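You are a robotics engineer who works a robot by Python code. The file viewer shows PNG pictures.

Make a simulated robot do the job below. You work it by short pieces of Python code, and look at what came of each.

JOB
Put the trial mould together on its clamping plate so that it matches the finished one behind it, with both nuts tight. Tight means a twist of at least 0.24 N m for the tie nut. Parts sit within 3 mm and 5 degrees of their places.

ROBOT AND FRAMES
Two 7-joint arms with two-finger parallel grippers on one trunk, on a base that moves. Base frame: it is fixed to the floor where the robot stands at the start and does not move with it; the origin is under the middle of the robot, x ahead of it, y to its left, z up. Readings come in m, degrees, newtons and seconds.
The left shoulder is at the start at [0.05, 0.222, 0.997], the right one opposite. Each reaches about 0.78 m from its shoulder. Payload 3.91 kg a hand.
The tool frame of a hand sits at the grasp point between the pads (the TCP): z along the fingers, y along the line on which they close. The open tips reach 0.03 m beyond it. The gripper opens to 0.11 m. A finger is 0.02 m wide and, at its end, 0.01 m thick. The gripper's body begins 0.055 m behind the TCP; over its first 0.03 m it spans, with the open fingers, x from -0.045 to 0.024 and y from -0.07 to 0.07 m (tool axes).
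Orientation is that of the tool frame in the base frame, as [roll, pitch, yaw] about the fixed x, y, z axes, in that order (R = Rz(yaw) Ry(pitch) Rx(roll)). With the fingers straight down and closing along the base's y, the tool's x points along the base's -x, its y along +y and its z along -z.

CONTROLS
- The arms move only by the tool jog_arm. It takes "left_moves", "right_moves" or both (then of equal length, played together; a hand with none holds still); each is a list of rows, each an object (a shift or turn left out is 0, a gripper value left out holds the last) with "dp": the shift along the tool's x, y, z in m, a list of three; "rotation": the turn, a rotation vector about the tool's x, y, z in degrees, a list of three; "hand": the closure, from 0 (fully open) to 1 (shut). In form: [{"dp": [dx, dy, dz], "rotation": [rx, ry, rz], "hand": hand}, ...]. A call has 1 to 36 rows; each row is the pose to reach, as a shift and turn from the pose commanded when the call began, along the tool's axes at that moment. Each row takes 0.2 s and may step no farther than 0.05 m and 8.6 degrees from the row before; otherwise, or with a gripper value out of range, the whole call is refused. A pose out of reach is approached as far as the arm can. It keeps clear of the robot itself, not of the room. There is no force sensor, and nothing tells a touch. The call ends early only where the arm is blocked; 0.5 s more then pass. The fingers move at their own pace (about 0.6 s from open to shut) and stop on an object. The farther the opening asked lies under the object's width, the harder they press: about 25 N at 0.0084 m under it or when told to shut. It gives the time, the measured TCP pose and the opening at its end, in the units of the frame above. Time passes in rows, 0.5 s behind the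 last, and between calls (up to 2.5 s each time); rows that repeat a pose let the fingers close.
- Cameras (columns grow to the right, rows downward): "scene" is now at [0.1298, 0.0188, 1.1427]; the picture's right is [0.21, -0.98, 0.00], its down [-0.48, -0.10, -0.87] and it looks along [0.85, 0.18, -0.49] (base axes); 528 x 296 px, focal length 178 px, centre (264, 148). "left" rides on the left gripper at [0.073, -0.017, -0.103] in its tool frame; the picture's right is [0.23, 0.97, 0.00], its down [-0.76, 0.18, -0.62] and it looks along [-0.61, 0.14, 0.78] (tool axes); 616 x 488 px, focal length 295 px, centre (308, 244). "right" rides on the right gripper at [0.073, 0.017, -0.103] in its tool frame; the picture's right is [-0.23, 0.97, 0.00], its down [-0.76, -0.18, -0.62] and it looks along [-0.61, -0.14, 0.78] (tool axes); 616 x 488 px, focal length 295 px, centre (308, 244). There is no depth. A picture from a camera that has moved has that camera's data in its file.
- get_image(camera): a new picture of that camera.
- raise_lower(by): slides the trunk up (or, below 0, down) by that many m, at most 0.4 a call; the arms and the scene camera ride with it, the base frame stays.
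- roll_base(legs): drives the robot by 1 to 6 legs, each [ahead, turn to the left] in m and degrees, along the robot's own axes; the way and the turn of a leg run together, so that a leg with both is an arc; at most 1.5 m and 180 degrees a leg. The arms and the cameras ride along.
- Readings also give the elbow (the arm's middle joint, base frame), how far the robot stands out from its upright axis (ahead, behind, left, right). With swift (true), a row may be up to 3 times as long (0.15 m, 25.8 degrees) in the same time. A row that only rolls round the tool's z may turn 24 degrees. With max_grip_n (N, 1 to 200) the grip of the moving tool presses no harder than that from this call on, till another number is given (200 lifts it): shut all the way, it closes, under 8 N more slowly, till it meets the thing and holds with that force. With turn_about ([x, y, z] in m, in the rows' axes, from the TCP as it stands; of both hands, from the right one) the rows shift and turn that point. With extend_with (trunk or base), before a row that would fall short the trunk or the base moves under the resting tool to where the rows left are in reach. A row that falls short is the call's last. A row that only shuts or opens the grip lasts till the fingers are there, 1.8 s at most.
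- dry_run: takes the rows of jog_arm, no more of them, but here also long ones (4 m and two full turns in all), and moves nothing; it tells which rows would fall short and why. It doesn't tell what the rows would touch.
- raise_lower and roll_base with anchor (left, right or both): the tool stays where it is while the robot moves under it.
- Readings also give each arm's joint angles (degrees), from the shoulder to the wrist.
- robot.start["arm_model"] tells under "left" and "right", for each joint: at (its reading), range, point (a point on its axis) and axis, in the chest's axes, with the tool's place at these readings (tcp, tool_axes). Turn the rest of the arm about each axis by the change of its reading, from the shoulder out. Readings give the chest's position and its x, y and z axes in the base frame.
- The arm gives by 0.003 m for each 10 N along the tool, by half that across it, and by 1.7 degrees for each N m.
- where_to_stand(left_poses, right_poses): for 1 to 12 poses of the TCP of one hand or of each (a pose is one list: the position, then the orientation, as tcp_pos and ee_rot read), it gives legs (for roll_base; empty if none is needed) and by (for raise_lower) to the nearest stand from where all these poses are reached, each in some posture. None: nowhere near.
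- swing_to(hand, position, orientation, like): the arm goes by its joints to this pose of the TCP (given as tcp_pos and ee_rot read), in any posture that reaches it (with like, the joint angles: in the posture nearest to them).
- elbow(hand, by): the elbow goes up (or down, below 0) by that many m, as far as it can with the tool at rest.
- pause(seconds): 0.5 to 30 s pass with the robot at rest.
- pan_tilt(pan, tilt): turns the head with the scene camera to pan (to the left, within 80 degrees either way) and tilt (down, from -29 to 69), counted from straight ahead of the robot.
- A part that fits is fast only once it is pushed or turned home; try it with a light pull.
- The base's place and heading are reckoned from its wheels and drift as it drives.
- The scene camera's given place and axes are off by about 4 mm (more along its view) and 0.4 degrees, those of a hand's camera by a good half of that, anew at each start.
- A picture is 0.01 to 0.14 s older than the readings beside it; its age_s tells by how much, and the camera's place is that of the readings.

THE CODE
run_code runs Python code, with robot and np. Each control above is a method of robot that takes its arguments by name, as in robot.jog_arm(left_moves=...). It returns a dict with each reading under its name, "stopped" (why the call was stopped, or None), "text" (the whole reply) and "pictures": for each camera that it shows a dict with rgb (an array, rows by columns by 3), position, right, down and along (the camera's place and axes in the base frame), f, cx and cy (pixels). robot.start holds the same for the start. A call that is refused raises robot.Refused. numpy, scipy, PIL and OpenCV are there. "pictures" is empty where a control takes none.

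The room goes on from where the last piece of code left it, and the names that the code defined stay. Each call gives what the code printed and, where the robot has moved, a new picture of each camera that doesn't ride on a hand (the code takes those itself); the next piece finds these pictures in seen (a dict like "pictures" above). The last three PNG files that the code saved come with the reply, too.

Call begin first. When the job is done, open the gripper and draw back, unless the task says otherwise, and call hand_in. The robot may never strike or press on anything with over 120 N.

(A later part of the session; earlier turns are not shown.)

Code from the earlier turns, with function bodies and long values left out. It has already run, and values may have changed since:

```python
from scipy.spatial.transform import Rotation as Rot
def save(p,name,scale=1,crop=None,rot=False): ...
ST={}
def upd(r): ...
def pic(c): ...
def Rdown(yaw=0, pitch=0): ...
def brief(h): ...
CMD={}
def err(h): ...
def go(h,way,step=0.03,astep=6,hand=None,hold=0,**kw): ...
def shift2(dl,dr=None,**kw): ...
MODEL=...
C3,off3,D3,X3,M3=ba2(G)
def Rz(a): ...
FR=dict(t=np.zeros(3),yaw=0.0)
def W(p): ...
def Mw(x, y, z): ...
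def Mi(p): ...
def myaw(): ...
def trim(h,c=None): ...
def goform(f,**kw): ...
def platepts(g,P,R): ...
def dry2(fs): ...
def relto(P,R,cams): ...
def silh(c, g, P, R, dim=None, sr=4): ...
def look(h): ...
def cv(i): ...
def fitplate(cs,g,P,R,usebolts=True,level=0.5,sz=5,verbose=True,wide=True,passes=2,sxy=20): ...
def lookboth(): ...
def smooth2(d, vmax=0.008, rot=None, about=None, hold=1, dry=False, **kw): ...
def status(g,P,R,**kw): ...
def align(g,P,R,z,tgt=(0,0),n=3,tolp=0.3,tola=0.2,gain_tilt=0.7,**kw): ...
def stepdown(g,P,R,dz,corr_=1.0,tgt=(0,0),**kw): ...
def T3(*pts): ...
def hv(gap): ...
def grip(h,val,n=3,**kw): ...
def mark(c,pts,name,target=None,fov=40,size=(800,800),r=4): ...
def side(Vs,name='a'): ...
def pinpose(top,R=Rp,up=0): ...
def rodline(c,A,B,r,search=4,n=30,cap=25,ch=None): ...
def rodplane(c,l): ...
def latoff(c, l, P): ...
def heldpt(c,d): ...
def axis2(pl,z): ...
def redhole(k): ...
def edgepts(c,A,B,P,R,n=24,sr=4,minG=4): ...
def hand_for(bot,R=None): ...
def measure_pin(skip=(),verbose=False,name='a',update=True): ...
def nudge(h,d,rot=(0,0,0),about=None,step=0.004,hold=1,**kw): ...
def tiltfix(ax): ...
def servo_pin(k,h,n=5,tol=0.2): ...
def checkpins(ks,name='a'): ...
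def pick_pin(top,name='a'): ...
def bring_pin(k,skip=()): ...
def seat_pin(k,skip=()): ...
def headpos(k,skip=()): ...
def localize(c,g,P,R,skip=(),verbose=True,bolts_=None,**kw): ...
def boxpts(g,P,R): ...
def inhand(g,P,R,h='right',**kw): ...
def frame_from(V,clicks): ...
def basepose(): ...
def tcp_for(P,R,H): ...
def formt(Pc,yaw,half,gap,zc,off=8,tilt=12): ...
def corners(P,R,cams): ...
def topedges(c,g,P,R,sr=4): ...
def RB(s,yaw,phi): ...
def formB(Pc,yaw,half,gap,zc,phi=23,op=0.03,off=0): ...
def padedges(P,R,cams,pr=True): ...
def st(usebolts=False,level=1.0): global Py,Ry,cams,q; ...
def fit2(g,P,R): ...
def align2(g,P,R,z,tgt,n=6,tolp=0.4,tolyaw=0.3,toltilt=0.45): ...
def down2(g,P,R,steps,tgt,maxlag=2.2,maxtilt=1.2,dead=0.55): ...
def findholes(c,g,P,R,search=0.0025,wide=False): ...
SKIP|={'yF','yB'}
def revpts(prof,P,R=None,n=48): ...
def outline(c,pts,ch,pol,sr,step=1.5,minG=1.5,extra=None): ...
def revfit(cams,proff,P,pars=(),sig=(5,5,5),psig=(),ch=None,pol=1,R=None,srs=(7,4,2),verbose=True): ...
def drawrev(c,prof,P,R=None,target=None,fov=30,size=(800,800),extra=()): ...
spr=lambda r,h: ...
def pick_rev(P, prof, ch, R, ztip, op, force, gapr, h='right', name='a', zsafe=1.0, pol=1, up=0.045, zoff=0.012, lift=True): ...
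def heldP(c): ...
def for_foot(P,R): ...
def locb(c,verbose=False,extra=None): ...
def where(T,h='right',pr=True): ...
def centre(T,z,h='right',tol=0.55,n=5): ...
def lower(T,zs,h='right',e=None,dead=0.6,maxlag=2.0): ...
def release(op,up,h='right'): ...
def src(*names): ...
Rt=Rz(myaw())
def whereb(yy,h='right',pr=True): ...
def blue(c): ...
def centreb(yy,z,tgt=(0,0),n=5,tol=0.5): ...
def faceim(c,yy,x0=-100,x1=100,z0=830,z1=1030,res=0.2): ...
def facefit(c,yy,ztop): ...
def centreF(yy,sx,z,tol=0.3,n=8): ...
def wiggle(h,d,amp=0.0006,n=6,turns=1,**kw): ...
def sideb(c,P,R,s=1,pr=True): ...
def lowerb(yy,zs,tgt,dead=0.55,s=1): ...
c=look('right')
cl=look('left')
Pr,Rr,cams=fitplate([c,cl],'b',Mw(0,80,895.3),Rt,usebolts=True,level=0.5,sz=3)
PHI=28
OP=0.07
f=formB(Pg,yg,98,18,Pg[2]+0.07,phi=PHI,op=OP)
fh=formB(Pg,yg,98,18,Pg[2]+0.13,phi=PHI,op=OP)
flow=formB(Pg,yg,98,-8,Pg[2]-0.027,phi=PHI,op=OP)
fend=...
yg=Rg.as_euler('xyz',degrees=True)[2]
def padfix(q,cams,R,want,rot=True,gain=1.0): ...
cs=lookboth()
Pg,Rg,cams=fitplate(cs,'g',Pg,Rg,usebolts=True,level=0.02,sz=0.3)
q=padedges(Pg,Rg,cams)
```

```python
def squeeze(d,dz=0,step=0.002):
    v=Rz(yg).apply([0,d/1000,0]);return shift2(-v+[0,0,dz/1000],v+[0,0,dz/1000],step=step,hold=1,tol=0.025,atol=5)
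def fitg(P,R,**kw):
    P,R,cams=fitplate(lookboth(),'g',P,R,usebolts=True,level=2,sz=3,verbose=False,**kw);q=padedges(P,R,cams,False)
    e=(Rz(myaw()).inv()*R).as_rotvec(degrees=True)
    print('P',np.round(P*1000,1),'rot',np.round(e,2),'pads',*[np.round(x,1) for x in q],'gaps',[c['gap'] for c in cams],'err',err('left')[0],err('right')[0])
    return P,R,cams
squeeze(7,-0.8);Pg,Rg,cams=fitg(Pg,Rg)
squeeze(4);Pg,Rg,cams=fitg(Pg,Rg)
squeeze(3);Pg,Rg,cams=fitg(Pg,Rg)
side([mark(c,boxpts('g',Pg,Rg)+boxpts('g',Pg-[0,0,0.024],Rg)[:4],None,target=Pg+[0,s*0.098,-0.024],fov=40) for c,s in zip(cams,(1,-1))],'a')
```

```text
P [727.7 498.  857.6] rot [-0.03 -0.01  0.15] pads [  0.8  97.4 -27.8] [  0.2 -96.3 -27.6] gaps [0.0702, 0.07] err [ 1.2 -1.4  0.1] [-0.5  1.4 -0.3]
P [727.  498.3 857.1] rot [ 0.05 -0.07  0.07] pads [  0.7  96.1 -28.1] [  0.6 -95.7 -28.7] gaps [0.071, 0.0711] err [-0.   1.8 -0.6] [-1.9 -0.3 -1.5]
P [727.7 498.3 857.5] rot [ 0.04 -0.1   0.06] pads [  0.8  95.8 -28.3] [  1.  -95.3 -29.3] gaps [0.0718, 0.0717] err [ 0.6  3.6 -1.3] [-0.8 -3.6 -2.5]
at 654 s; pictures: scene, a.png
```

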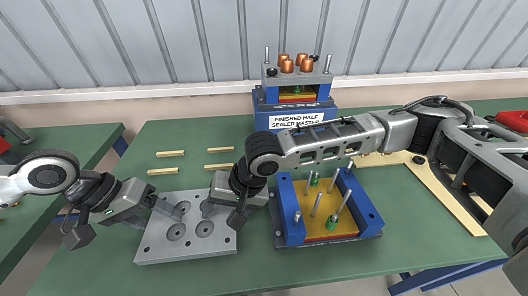

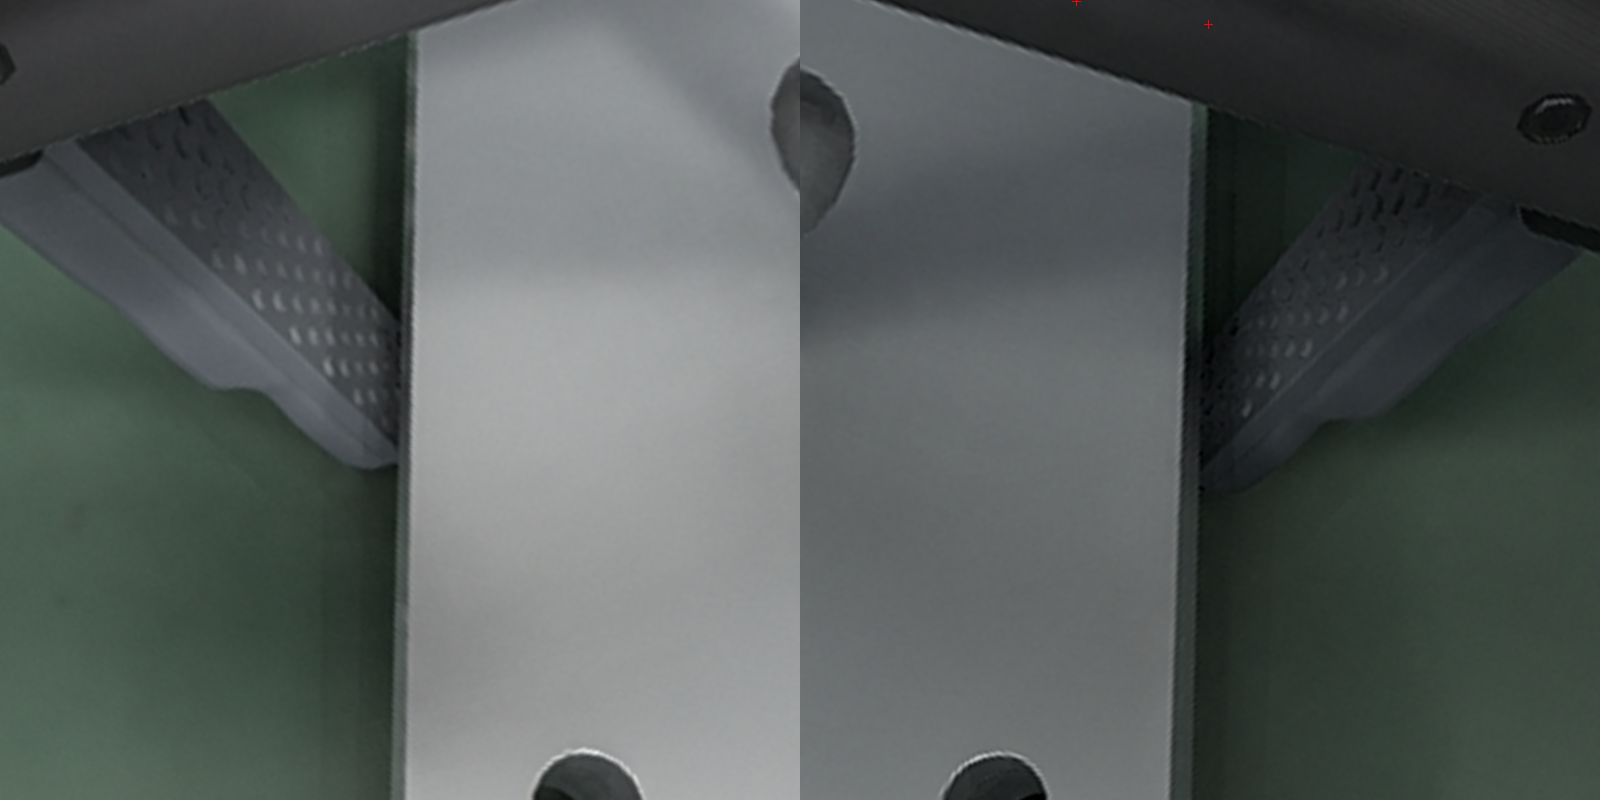

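```python
squeeze(2.5,1.5);Pg,Rg,cams=fitg(Pg,Rg)
squeeze(1.0,3);Pg,Rg,cams=fitg(Pg,Rg)
squeeze(0,3);Pg,Rg,cams=fitg(Pg+[0,0,0.001],Rg)
squeeze(0,3);Pg,Rg,cams=fitg(Pg+[0,0,0.002],Rg)
side([mark(c,boxpts('g',Pg,Rg)+boxpts('g',Pg-[0,0,0.024],Rg)[:4],None,target=Pg+[0,s*0.06,0],fov=90) for c,s in zip(cams,(1,-1))],'a')
```

```text
P [726.6 498.4 857.3] rot [-0.   -0.    0.02] pads [  0.8  95.9 -28.2] [  0.9 -95.3 -29.7] gaps [0.0731, 0.0729] err [ 1.8  4.6 -2.9] [-0.8 -4.3 -4.6]
P [727.7 498.6 858.3] rot [ 0.13  0.78 -0.14] pads [  0.8  96.1 -28. ] [  1.  -95.4 -29.4] gaps [0.0739, 0.0738] err [ 1.   6.8 -3.8] [-2.  -4.6 -6.9]
P [727.6 498.8 861.3] rot [0.42 0.83 0.03] pads [  0.8  96.  -28.1] [  1.  -95.4 -29.6] gaps [0.0739, 0.0738] err [ 1.7  6.2 -3.2] [ 0.3 -4.9 -5.7]
P [727.7 498.1 864.8] rot [0.42 0.88 0.02] pads [  0.8  96.1 -28. ] [  1.  -95.3 -29.6] gaps [0.074, 0.0738] err [ 2.3  6.8 -3.3] [ 0.  -4.8 -7.2]
at 658 s; pictures: scene, a.png
```

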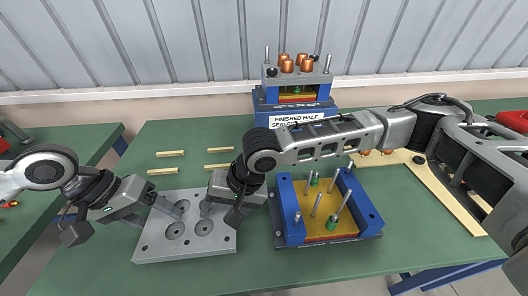

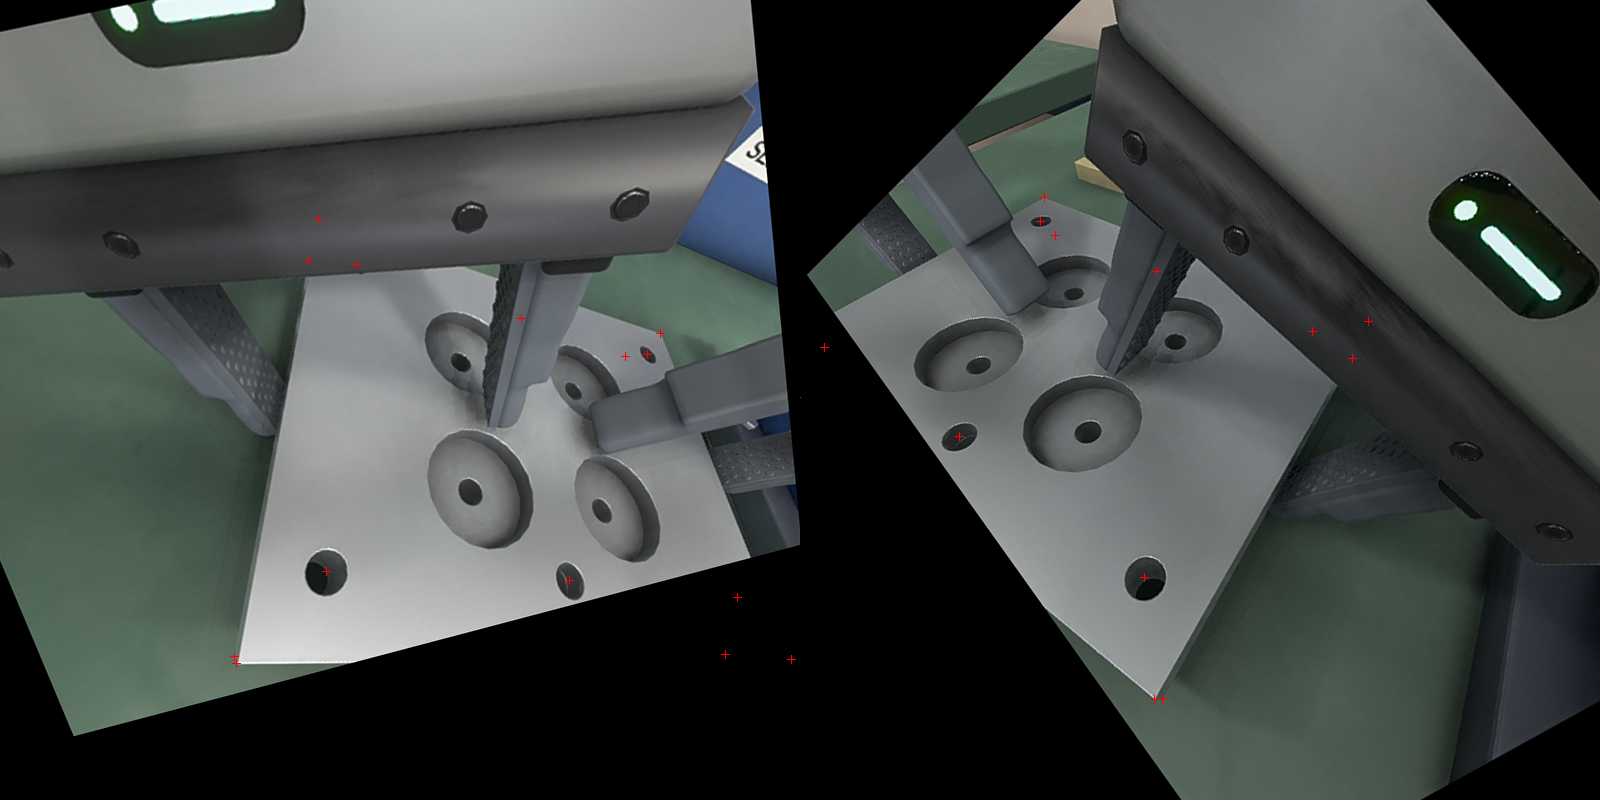

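```python
upd(robot.pause(seconds=3));Pg,Rg,cams=fitg(Pg,Rg)
q=padedges(Pg,Rg,cams,False);assert all(-31.5<x[2]<-27 for x in q)
e=(Rz(myaw()).inv()*Rg).as_rotvec(degrees=True)
smooth2([0,0,0.03],vmax=0.008,rot=-e*[1,1,0]*0.8,about=Pg,tol=0.025,atol=5);Pg,Rg,cams=fitg(Pg+[0,0,0.03],Rot.from_rotvec(np.radians(-e*[1,1,0]*0.8))*Rg)
q=padedges(Pg,Rg,cams,False);assert all(-31.5<x[2]<-27 for x in q)
d=0.997-Pg[2]
smooth2([0,0,d],vmax=0.015,tol=0.025,atol=5);Pg,Rg,cams=fitg(Pg+[0,0,d],Rg)
side([mark(c,boxpts('g',Pg,Rg)+boxpts('g',Pg-[0,0,0.024],Rg)[:4],None,target=Pg+[0,s*0.06,0],fov=90) for c,s in zip(cams,(1,-1))],'a');brief('left');brief('right')
```

```text
P [727.7 498.1 864.8] rot [0.49 0.9  0.03] pads [  0.8  96.1 -27.9] [  1.  -95.4 -29.6] gaps [0.074, 0.0739] err [ 2.3  6.8 -3.2] [ 0.1 -4.8 -7.3]
P [727.3 498.  893.7] rot [-0.11  0.31  0.05] pads [  0.9  96.  -28. ] [  1.  -95.4 -29.4] gaps [0.074, 0.0738] err [ 2.3  5.9 -2.8] [-0.  -5.3 -6.6]
P [727.5 498.1 996.5] rot [-0.57  0.33  0.01] pads [  0.9  95.8 -28.2] [  1.  -95.3 -29.7] gaps [0.0742, 0.0744] err [ 0.9  6.3 -5.8] [ 1.4 -4.  -6.1]
left t 664.8 [0.7288, 0.5747, 1.0097] [-153.1, 0.0, 179.0] gap 0.0742 q [88.4, 69.0, -76.2, 123.6, 112.8, -79.2, 51.7] el [0.5417, 0.8738, 1.1267]
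right t 664.8 [0.728, 0.4248, 1.0111] [154.1, 0.2, 178.6] gap 0.0744 q [94.1, 25.4, -82.5, 117.4, 94.5, -70.7, 96.7] el [0.7263, 0.052, 1.1459]
at 665 s; pictures: scene, a.png
```

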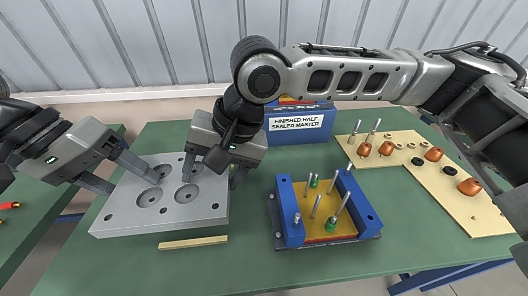

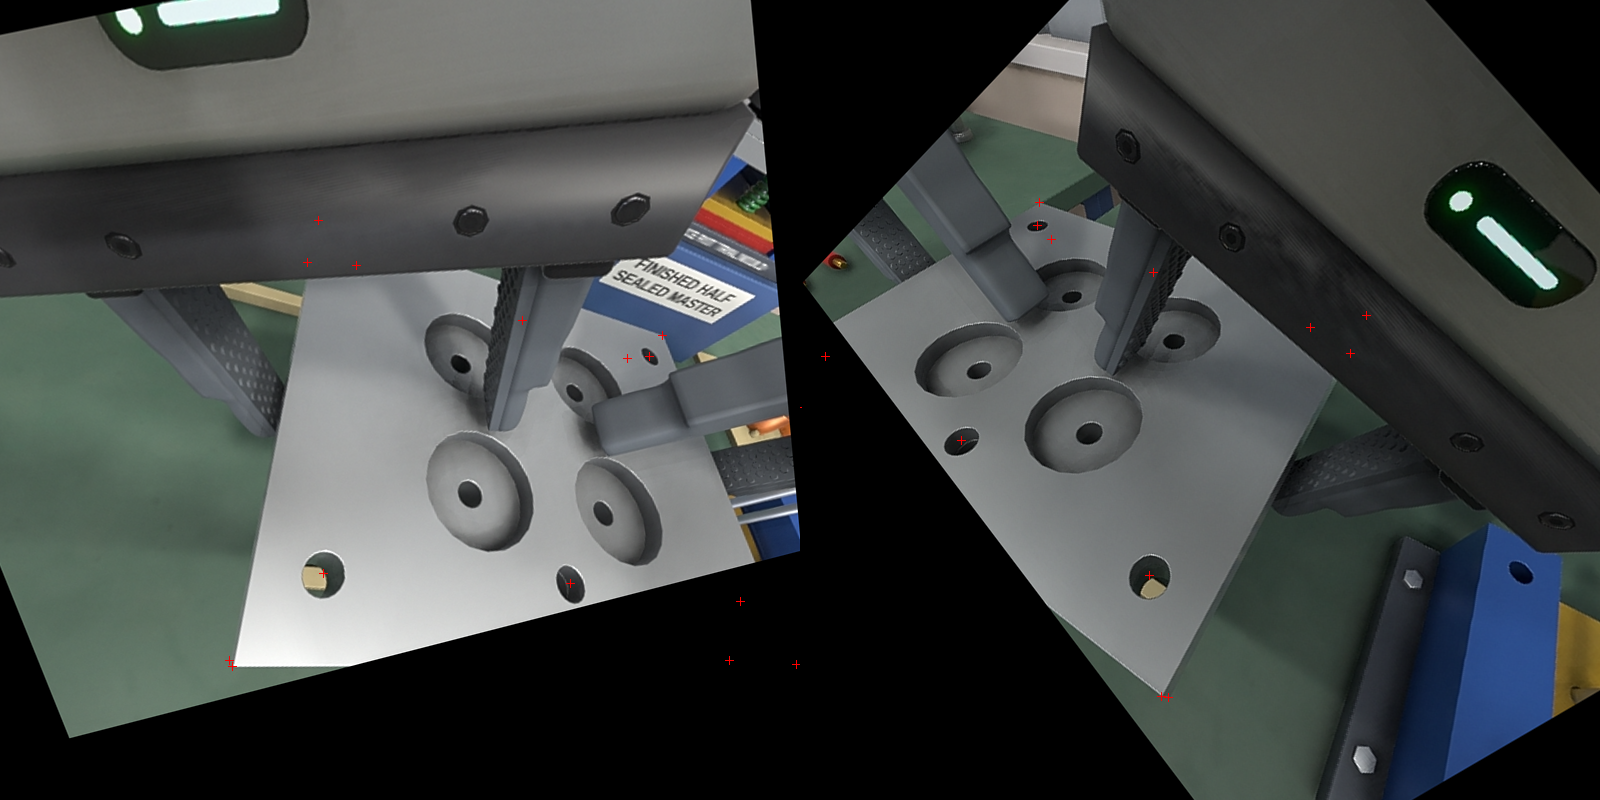

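```python
tot=Mw(0,0,997)-Pg
for k in range(3):
    d=tot/3
    smooth2(d,vmax=0.015,tol=0.025,atol=5,hold=1);Pg,Rg,cams=fitg(Pg+d,Rg)
    q=padedges(Pg,Rg,cams,False);assert all(-31.5<x[2]<-27 for x in q) and Pg[2]>0.992
    g=np.mean([c['gap'] for c in cams])
    if g<0.0732: squeeze(1.5)
    if g>0.0749: squeeze(-1.0)
side([mark(c,boxpts('g',Pg,Rg)+boxpts('g',Pg-[0,0,0.024],Rg)[:4],None,target=Pg+[0,s*0.06,0],fov=90) for c,s in zip(cams,(1,-1))],'a');brief('left');brief('right')
```

```text
P [725.9 397.6 997.9] rot [-0.12  0.26  0.14] pads [  0.8  95.9 -28.2] [  1.  -95.3 -29.7] gaps [0.0745, 0.0744] err [ 1.8  5.6 -3.5] [ 0.1 -4.4 -5.7]
P [724.3 298.7 999. ] rot [-0.59  0.26  0.04] pads [  0.8  96.  -28.3] [  1.1 -95.1 -29.7] gaps [0.0744, 0.074] err [ 2.7  5.  -3.4] [ 0.6 -5.3 -4.2]
P [721.4 198.2 996.9] rot [-0.78  0.21 -0.27] pads [  0.8  96.1 -28.3] [  1.  -95.2 -29.6] gaps [0.0743, 0.0739] err [ 3.6  4.7 -5.4] [-0.8 -5.5 -6. ]
left t 672.0 [0.7245, 0.2733, 1.0103] [-153.4, 0.1, 179.0] gap 0.0743 q [95.2, 11.2, -84.3, 106.5, 95.5, -68.4, 92.6] el [0.7217, 0.6472, 1.1517]
right t 672.0 [0.7188, 0.1235, 1.0114] [153.5, 0.3, 178.3] gap 0.0739 q [83.5, 86.3, -70.5, 127.1, 115.8, -81.5, 45.5] el [0.4993, -0.1409, 1.1294]
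at 672 s; pictures: scene, a.png
```

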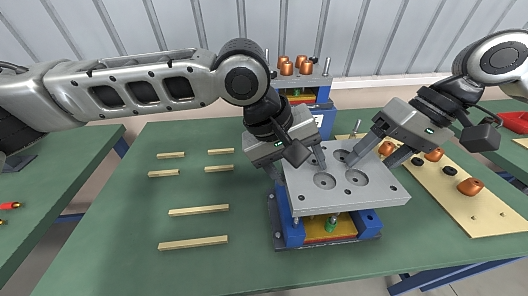

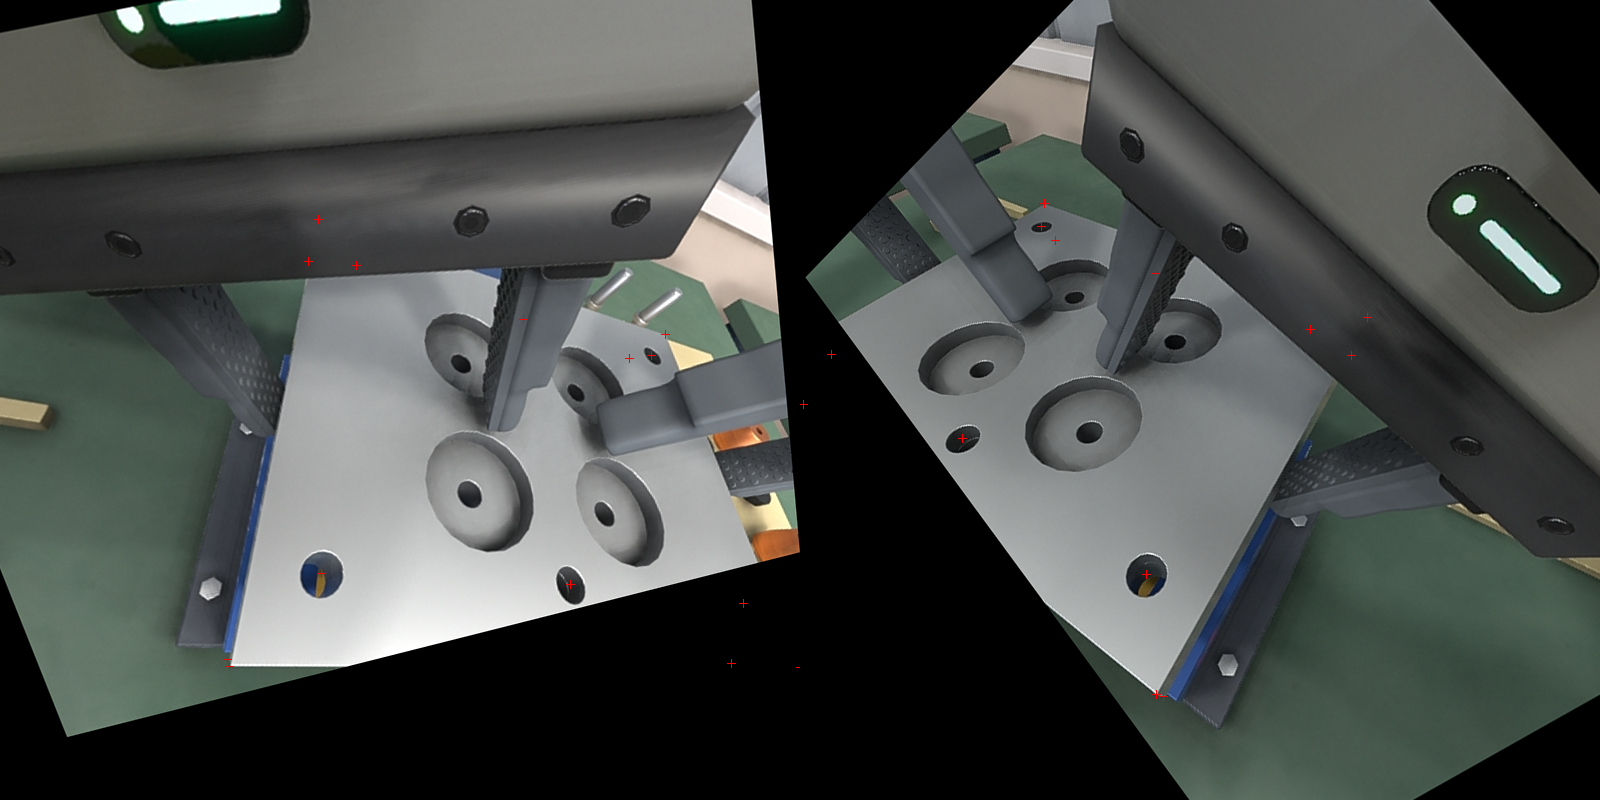

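```python
tg=np.array([-0.05,0.15])
Pg,Rg,cams=align2('g',Pg,Rg,986,tg,n=2,tolp=0.6)
Pg,Rg,cams=align2('g',Pg,Rg,978.5,tg,n=7,tolp=0.35,tolyaw=0.2,toltilt=0.35)
Pg,Rg,cams=fitplate(lookboth(),'g',Pg,Rg,usebolts=True,level=2,sz=3)
sc=pic('scene');save(sc,'b',4,crop=(250,120,450,270))
side([mark(c,boxpts('g',Pg,Rg)+boxpts('g',Pg-[0,0,0.024],Rg)[:4],None,target=Pg+[-0.03,s*0.06,0],fov=70) for c,s in zip(cams,(1,-1))],'a')
```

```text
at [  0.9   -0.09 997.08] rot [-0.78  0.21 -0.27] pads [  0.8  96.1 -28.3] [  1.  -95.2 -29.6] gaps [0.0743, 0.0739] errz -5.4 -6.0
at [  0.16  -0.01 986.33] rot [ 0.18  0.03 -0.06] pads [  0.8  96.  -28.4] [  1.  -95.3 -29.4] gaps [0.0743, 0.0739] errz -4.9 -6.5
at [  0.17  -0.02 986.33] rot [ 0.16  0.04 -0.06] pads [  0.8  96.  -28.4] [  1.  -95.3 -29.4] gaps [0.0743, 0.0739] errz -4.9 -6.5
at [ -0.19   0.34 979.33] rot [-0.24  0.12 -0.04] pads [  0.8  96.1 -28.2] [  1.  -95.2 -29.6] gaps [0.0743, 0.0739] errz -5.9 -4.9
plate [720.3 198.6 979.1] [-0.24  0.13 -1.25] sd [0.14 0.14 0.53 0.07 0.06 0.04] cost 59.1 [(['gFL', 'gBR', 'gFM'], ['hFL'], 43), (['gBL', 'gFR', 'gFM'], ['hFR'], 44)] camshift [[-0.2, 0.5, -0.3], [0.2, 0.1, 0.3]]
at 674 s; pictures: scene, b.png, a.png
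```

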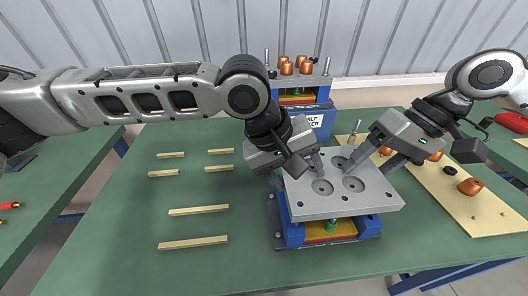

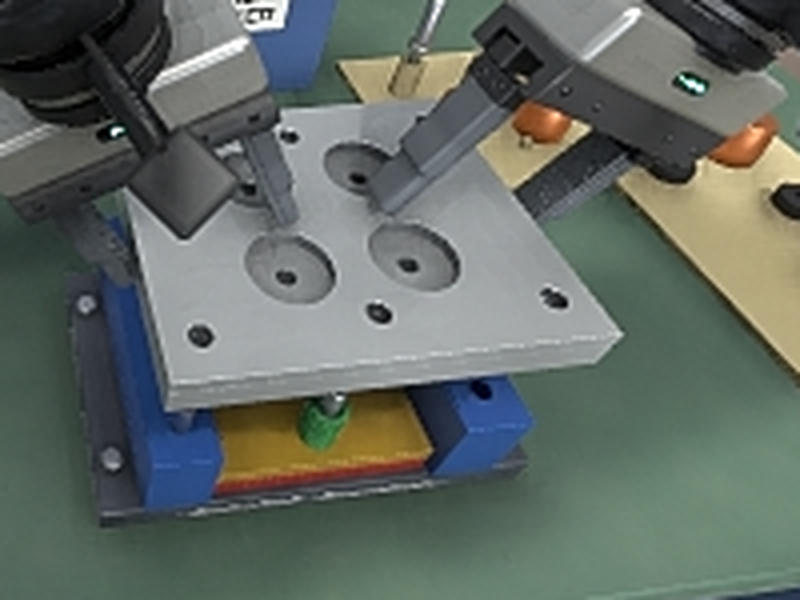

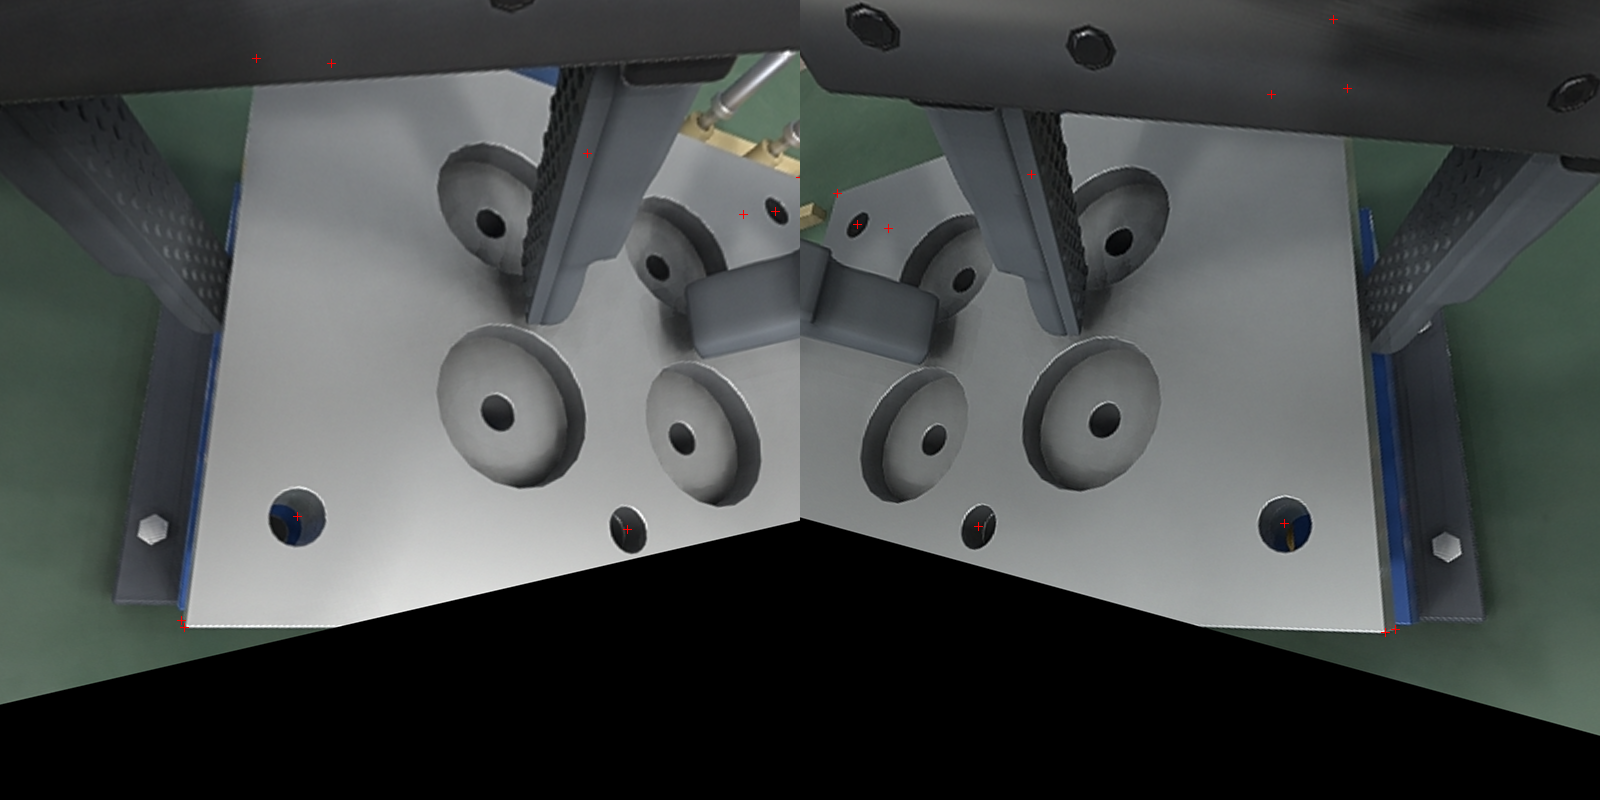

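```python
Pg,Rg,cams,ok=down2('g',Pg,Rg,[2.5,2,2,2,2,2,2,2,2],tg,maxlag=2.2,maxtilt=1.0,dead=0.45)
print(ok)
side([mark(c,boxpts('g',Pg,Rg)+boxpts('g',Pg-[0,0,0.024],Rg)[:4],None,target=Pg+[-0.03,s*0.06,0],fov=70) for c,s in zip(cams,(1,-1))],'a')
```

```text
at [ -0.28   0.18 975.98] rot [-0.3   0.04 -0.09] pads [  0.8  96.2 -28.2] [  1.  -95.1 -29.7] gaps [0.0744, 0.074] errz -4.7 -4.3
at [ -0.29   0.22 973.92] rot [-0.37 -0.   -0.05] pads [  0.8  96.2 -28.1] [  1.  -95.1 -29.8] gaps [0.0744, 0.074] errz -3.7 -4.5
at [ -0.21  -0.18 972.15] rot [-0.38  0.01 -0.04] pads [  0.8  96.2 -28.2] [  1.  -95.  -29.9] gaps [0.0744, 0.074] errz -5.1 -4.5
at [ -0.51   0.11 970.13] rot [-0.39  0.11 -0.16] pads [  0.8  96.  -28.2] [  1.  -95.2 -29.4] gaps [0.0742, 0.0741] errz -5.5 -5.2
at [ -0.27   0.33 968.64] rot [0.23 0.06 0.11] pads [  0.9  96.  -28.2] [  1.  -95.2 -29.6] gaps [0.0743, 0.074] errz -4.4 -6.5
at [ -0.11   0.11 966.94] rot [0.11 0.08 0.  ] pads [  0.9  96.  -28.4] [  1.  -95.2 -29.6] gaps [0.0743, 0.074] errz -4.4 -5.3
at [ -0.12   0.05 964.17] rot [-0.36  0.07 -0.04] pads [  0.8  96.1 -28.1] [  1.  -95.1 -29.7] gaps [0.0743, 0.074] errz -6.0 -4.5
at [  0.05   0.23 961.88] rot [-0.04  0.06 -0.06] pads [  0.8  96.  -28.1] [  1.  -95.1 -29.6] gaps [0.0742, 0.0741] errz -5.5 -5.9
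at [ -0.06  -0.28 960.55] rot [-0.3   0.19 -0.01] pads [  0.9  96.  -28.4] [  1.  -95.1 -29.5] gaps [0.0744, 0.074] errz -5.8 -5.3
True
at 680 s; pictures: scene, a.png
```

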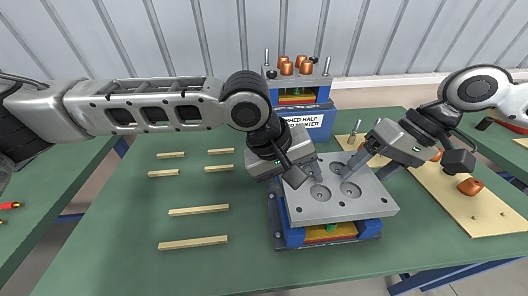

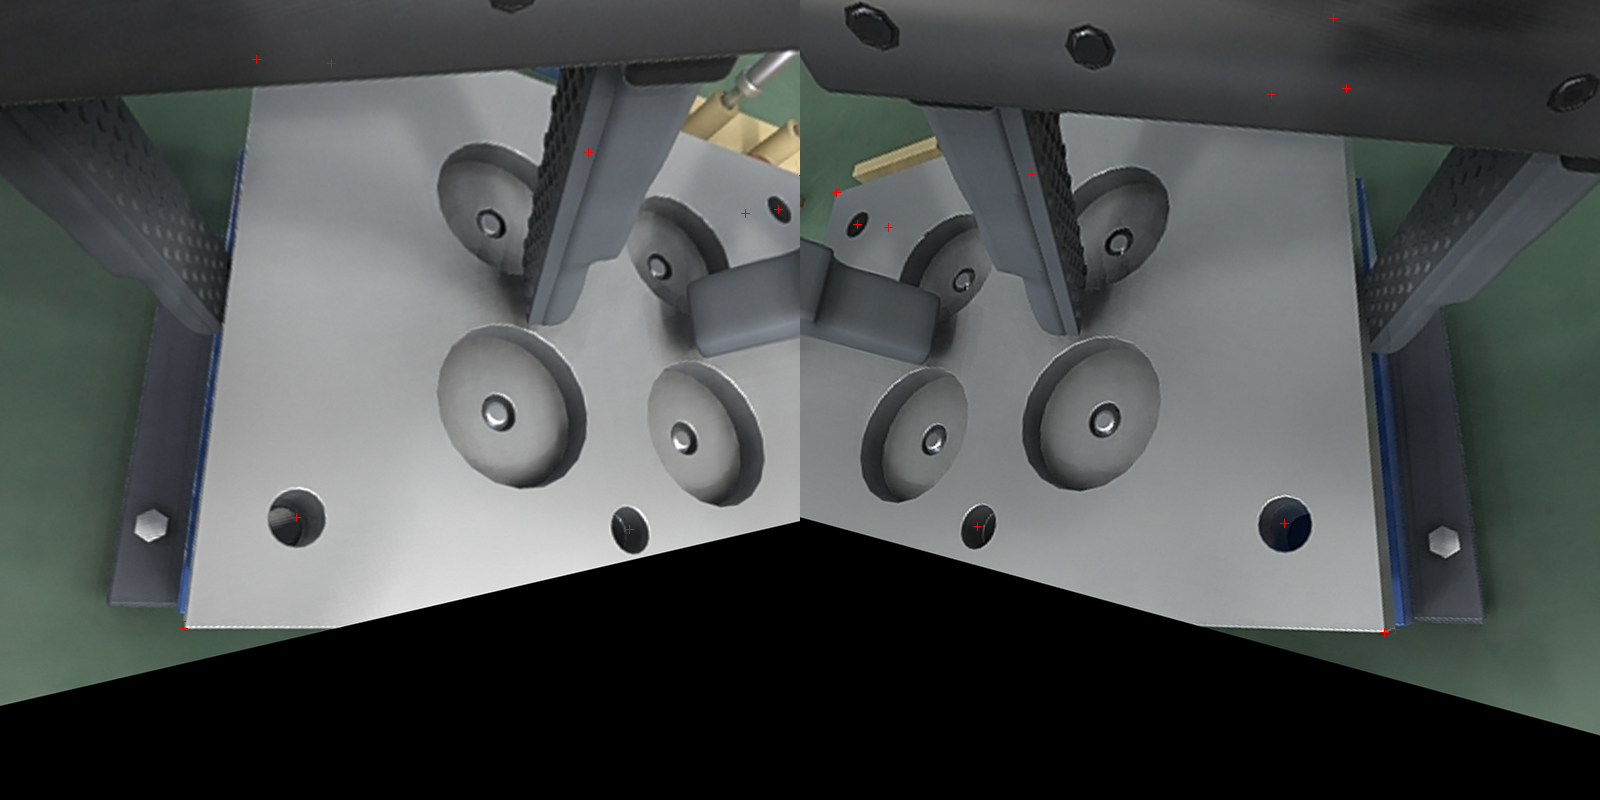

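```python
tg=np.array([0.0,0.05])
Pg,Rg,cams,ok=down2('g',Pg,Rg,[4,4,4,2.5],tg,maxlag=2.2,maxtilt=1.0,dead=0.4)
print(ok)
if ok:
    SKIP.update(['gFL','gBR'])
    Pg,Rg,cams,ok=down2('g',Pg,Rg,[1.5,1.5,1.5,1.5,1.5,1.5,1.5],tg,maxlag=2.2,maxtilt=1.0,dead=0.3);print(ok)
side([mark(c,boxpts('g',Pg,Rg)+boxpts('g',Pg-[0,0,0.024],Rg)[:4],None,target=Pg+[-0.03,s*0.06,0],fov=70) for c,s in zip(cams,(1,-1))],'a')
```

```text
at [ -0.02   0.15 956.26] rot [-0.44  0.06  0.07] pads [  0.9  96.  -28.4] [  1.  -95.2 -29.3] gaps [0.0743, 0.0739] errz -5.9 -5.1
at [  0.33  -0.24 951.07] rot [ 0.02  0.14 -0.  ] pads [  0.9  96.1 -28.2] [  1.  -95.2 -29.4] gaps [0.0744, 0.074] errz -4.9 -5.8
at [  0.26   0.04 947.46] rot [-0.23  0.14 -0.02] pads [  0.9  95.8 -28.1] [  1.  -95.2 -29.6] gaps [0.074, 0.0741] errz -6.4 -6.8
at [ -0.45  -0.29 945.75] rot [ 0.01  0.03 -0.14] pads [  0.9  95.8 -28.3] [  1.  -95.2 -29.6] gaps [0.0738, 0.0739] errz -4.8 -4.8
True
at [  0.44   0.49 943.36] rot [-0.12  0.19 -0.14] pads [  0.9  95.6 -28.4] [  1.  -95.3 -29.2] gaps [0.0739, 0.074] errz -5.4 -4.8
at [  0.25   0.23 942.42] rot [-0.21  0.18 -0.09] pads [  0.8  95.7 -28.4] [  1.  -95.1 -29.3] gaps [0.0737, 0.0735] errz -5.9 -5.1
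at [  0.22   0.05 940.94] rot [-0.29  0.16 -0.08] pads [  0.8  95.7 -28.3] [  1.  -95.1 -29.4] gaps [0.0737, 0.0735] errz -5.3 -4.5
at [  0.19   0.46 939.02] rot [-0.38  0.09 -0.02] pads [  0.8  95.9 -28.4] [  1.  -95.1 -29.3] gaps [0.0739, 0.0734] errz -5.4 -4.5
at [  0.27   0.44 938.21] rot [-0.53  0.18 -0.02] pads [  0.9  95.7 -28.5] [  1.  -95.1 -29.2] gaps [0.0738, 0.0735] errz -6.6 -5.0
at [  0.33  -0.35 935.46] rot [-0.31  0.11 -0.02] pads [  0.8  96.  -28.4] [  1.  -95.1 -29.4] gaps [0.0742, 0.0738] errz -5.3 -6.5
at [  0.29  -0.   933.75] rot [-0.08  0.11 -0.02] pads [  0.8  95.8 -28.4] [  1.  -95.2 -29.1] gaps [0.0742, 0.0738] errz -4.9 -5.9
True
at 686 s; pictures: scene, a.png
```

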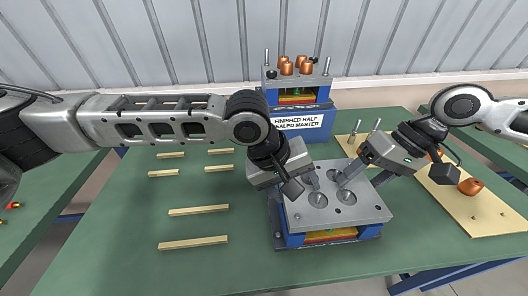

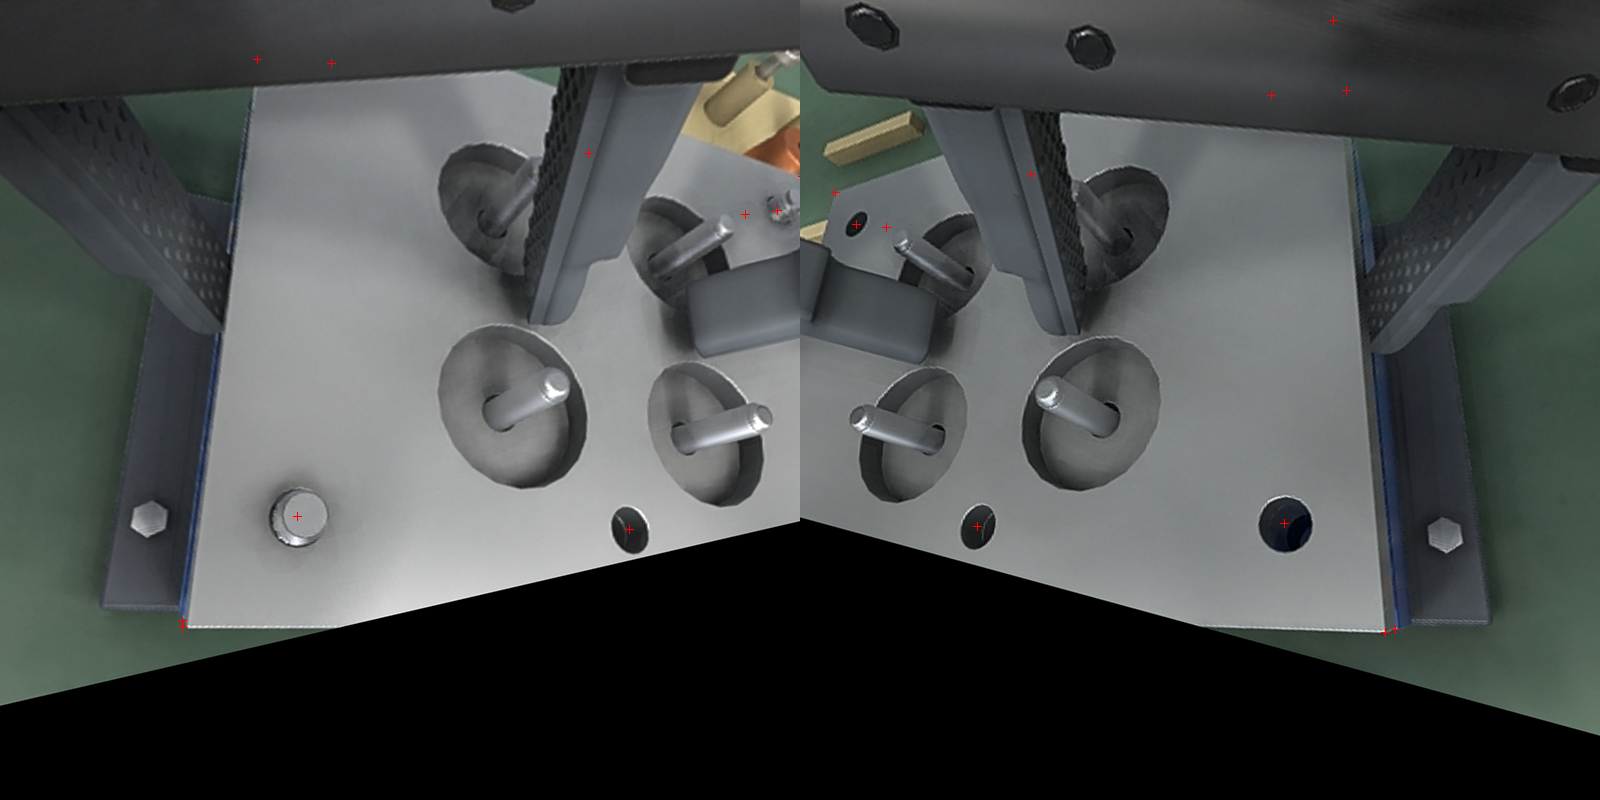

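```python
Pg,Rg,cams,ok=down2('g',Pg,Rg,[2,2,1.5,1.5,1.2],tg,maxlag=1.8,maxtilt=1.0,dead=0.45);print(ok)
side([mark(c,boxpts('g',Pg,Rg)+boxpts('g',Pg-[0,0,0.024],Rg)[:4],None,target=Pg+[-0.03,s*0.06,0],fov=70) for c,s in zip(cams,(1,-1))],'a')
sc=pic('scene');save(sc,'b',5,crop=(250,130,430,270))
```

```text
at [  0.14  -0.53 932.18] rot [ 0.33  0.15 -0.03] pads [  0.8  95.8 -28.4] [  1.  -95.2 -29.3] gaps [0.0741, 0.0737] errz -5.9 -5.5
at [ -0.12   0.47 931.54] rot [-0.02  0.18 -0.02] pads [  0.9  95.7 -28.3] [  1.1 -95.3 -29.3] gaps [0.0737, 0.0739] errz -5.5 -6.2
at [ -0.13   0.07 929.24] rot [ 0.12  0.1  -0.03] pads [  0.8  95.7 -28.4] [  1.  -95.3 -29.4] gaps [0.0737, 0.0739] errz -6.2 -5.3
at [ -0.16  -0.03 927.42] rot [0.19 0.13 0.01] pads [  0.8  95.8 -28.4] [  1.  -95.3 -29.3] gaps [0.0742, 0.074] errz -4.6 -5.3
at [ -0.26   0.16 927.22] rot [-0.11  0.11  0.02] pads [  0.8  95.9 -28.3] [  1.  -95.3 -29.3] gaps [0.0741, 0.0738] errz -3.1 -4.3
True
at 689 s; pictures: scene, a.png, b.png
```

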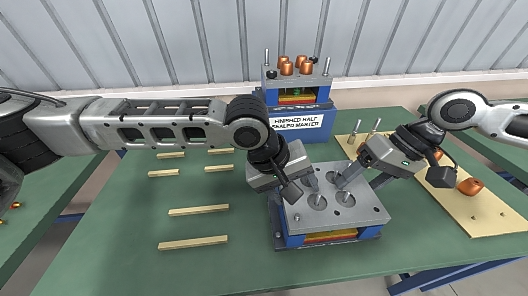

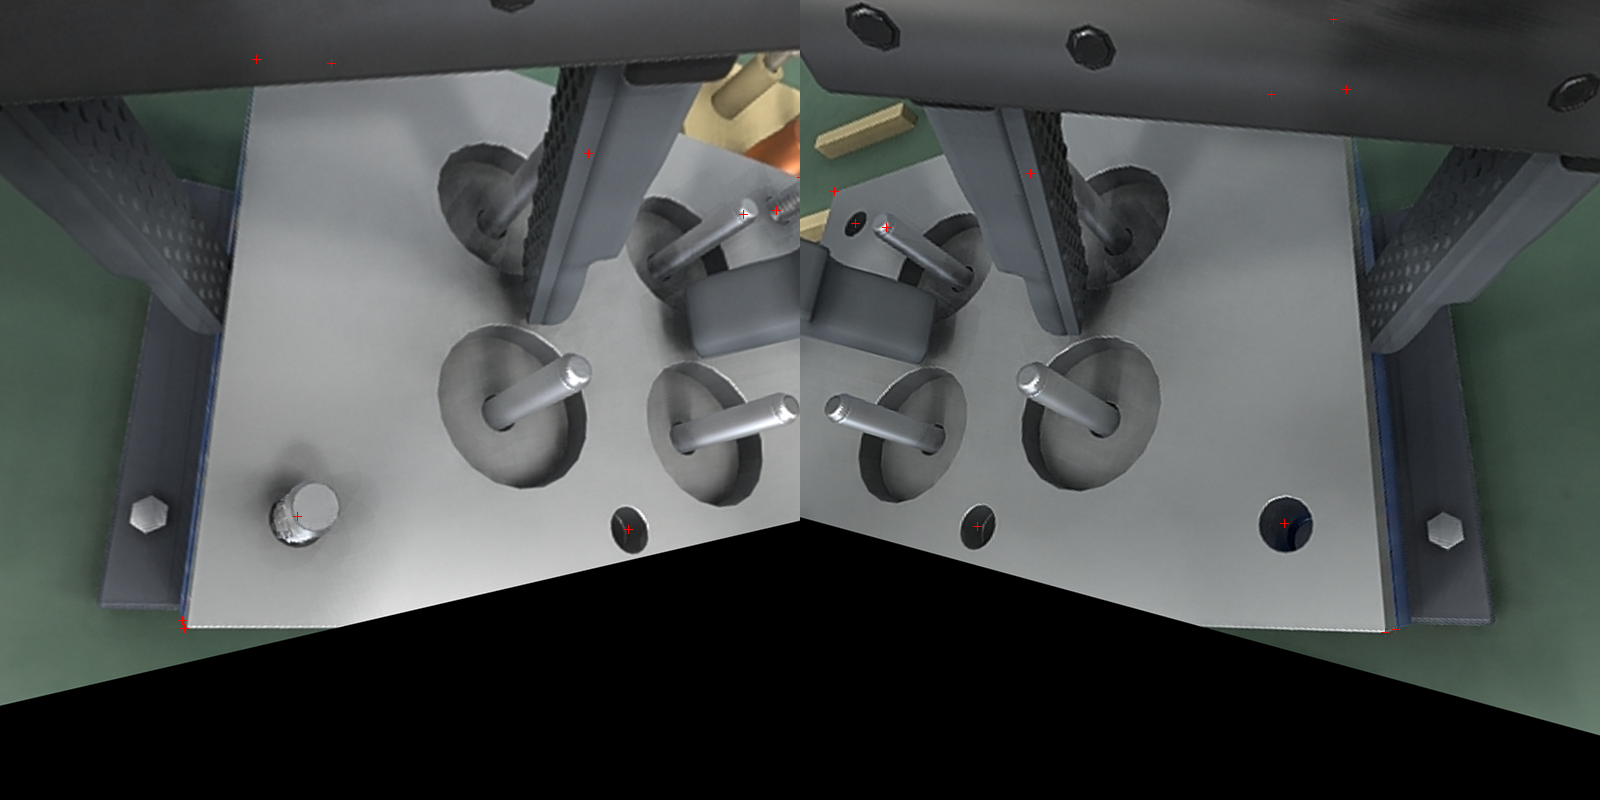

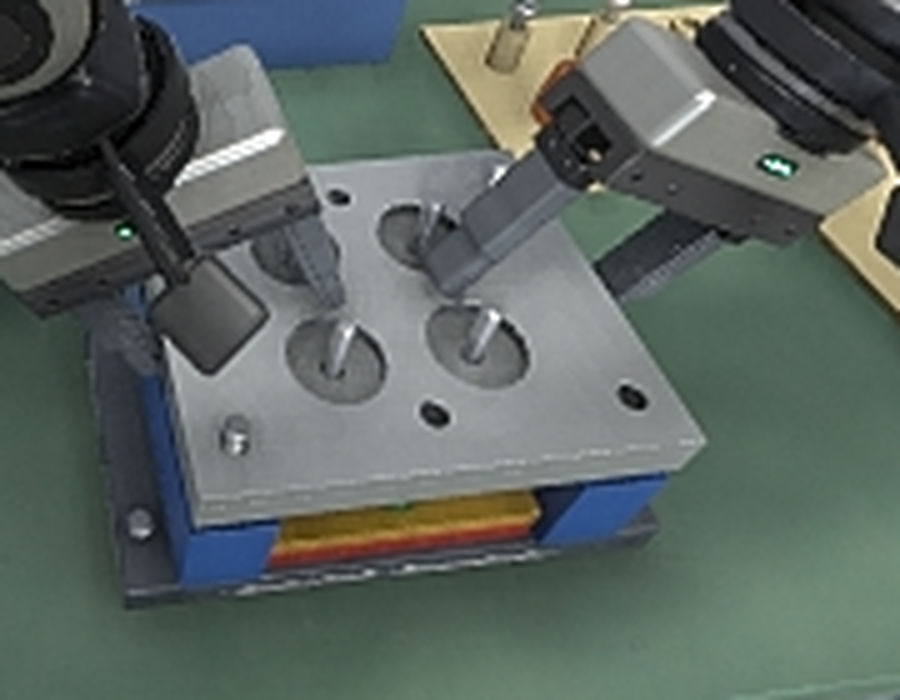

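```python
squeeze(0,-1.5);Pg,Rg,m,e,cams=fit2('g',Pg-[0,0,0.001],Rg)
for k in range(4):
    squeeze(-2,-0.8,step=0.001);Pg,Rg,m,e,cams=fit2('g',Pg,Rg)
    if np.abs(e[:2]).max()>1.0: break
side([mark(c,boxpts('g',Pg,Rg)+boxpts('g',Pg-[0,0,0.024],Rg)[:4],None,target=Pg+[-0.03,s*0.06,0],fov=70) for c,s in zip(cams,(1,-1))],'a')
```

```text
at [ -0.01   0.33 926.61] rot [-0.35  0.12 -0.09] pads [  0.8  95.8 -28.3] [  1.  -95.2 -29.4] gaps [0.0734, 0.0735] errz -3.6 -2.9
at [ -0.09   0.45 926.16] rot [-0.35  0.07 -0.04] pads [  0.9  95.7 -28.3] [  1.  -95.2 -29.3] gaps [0.0729, 0.0726] errz -2.9 -3.5
at [ -0.26   0.21 927.51] rot [-0.26 -0.09 -0.03] pads [  0.8  95.8 -28.2] [  1.  -95.1 -29.3] gaps [0.0722, 0.0717] errz -1.2 -2.8
at [  0.49   1.2  924.03] rot [-0.36 -0.88  0.16] pads [  0.4  97.8 -26.4] [ -0.3 -98.9 -27.2] gaps [0.0721, 0.0717] errz -1.7 -2.5
at [ -0.47   0.02 921.55] rot [-0.84 -0.05  0.01] pads [  1.1  98.6 -21.8] [  0.7 -97.2 -25.6] gaps [0.0711, 0.0712] errz -0.1 -1.7
at 694 s; pictures: scene, a.png
```

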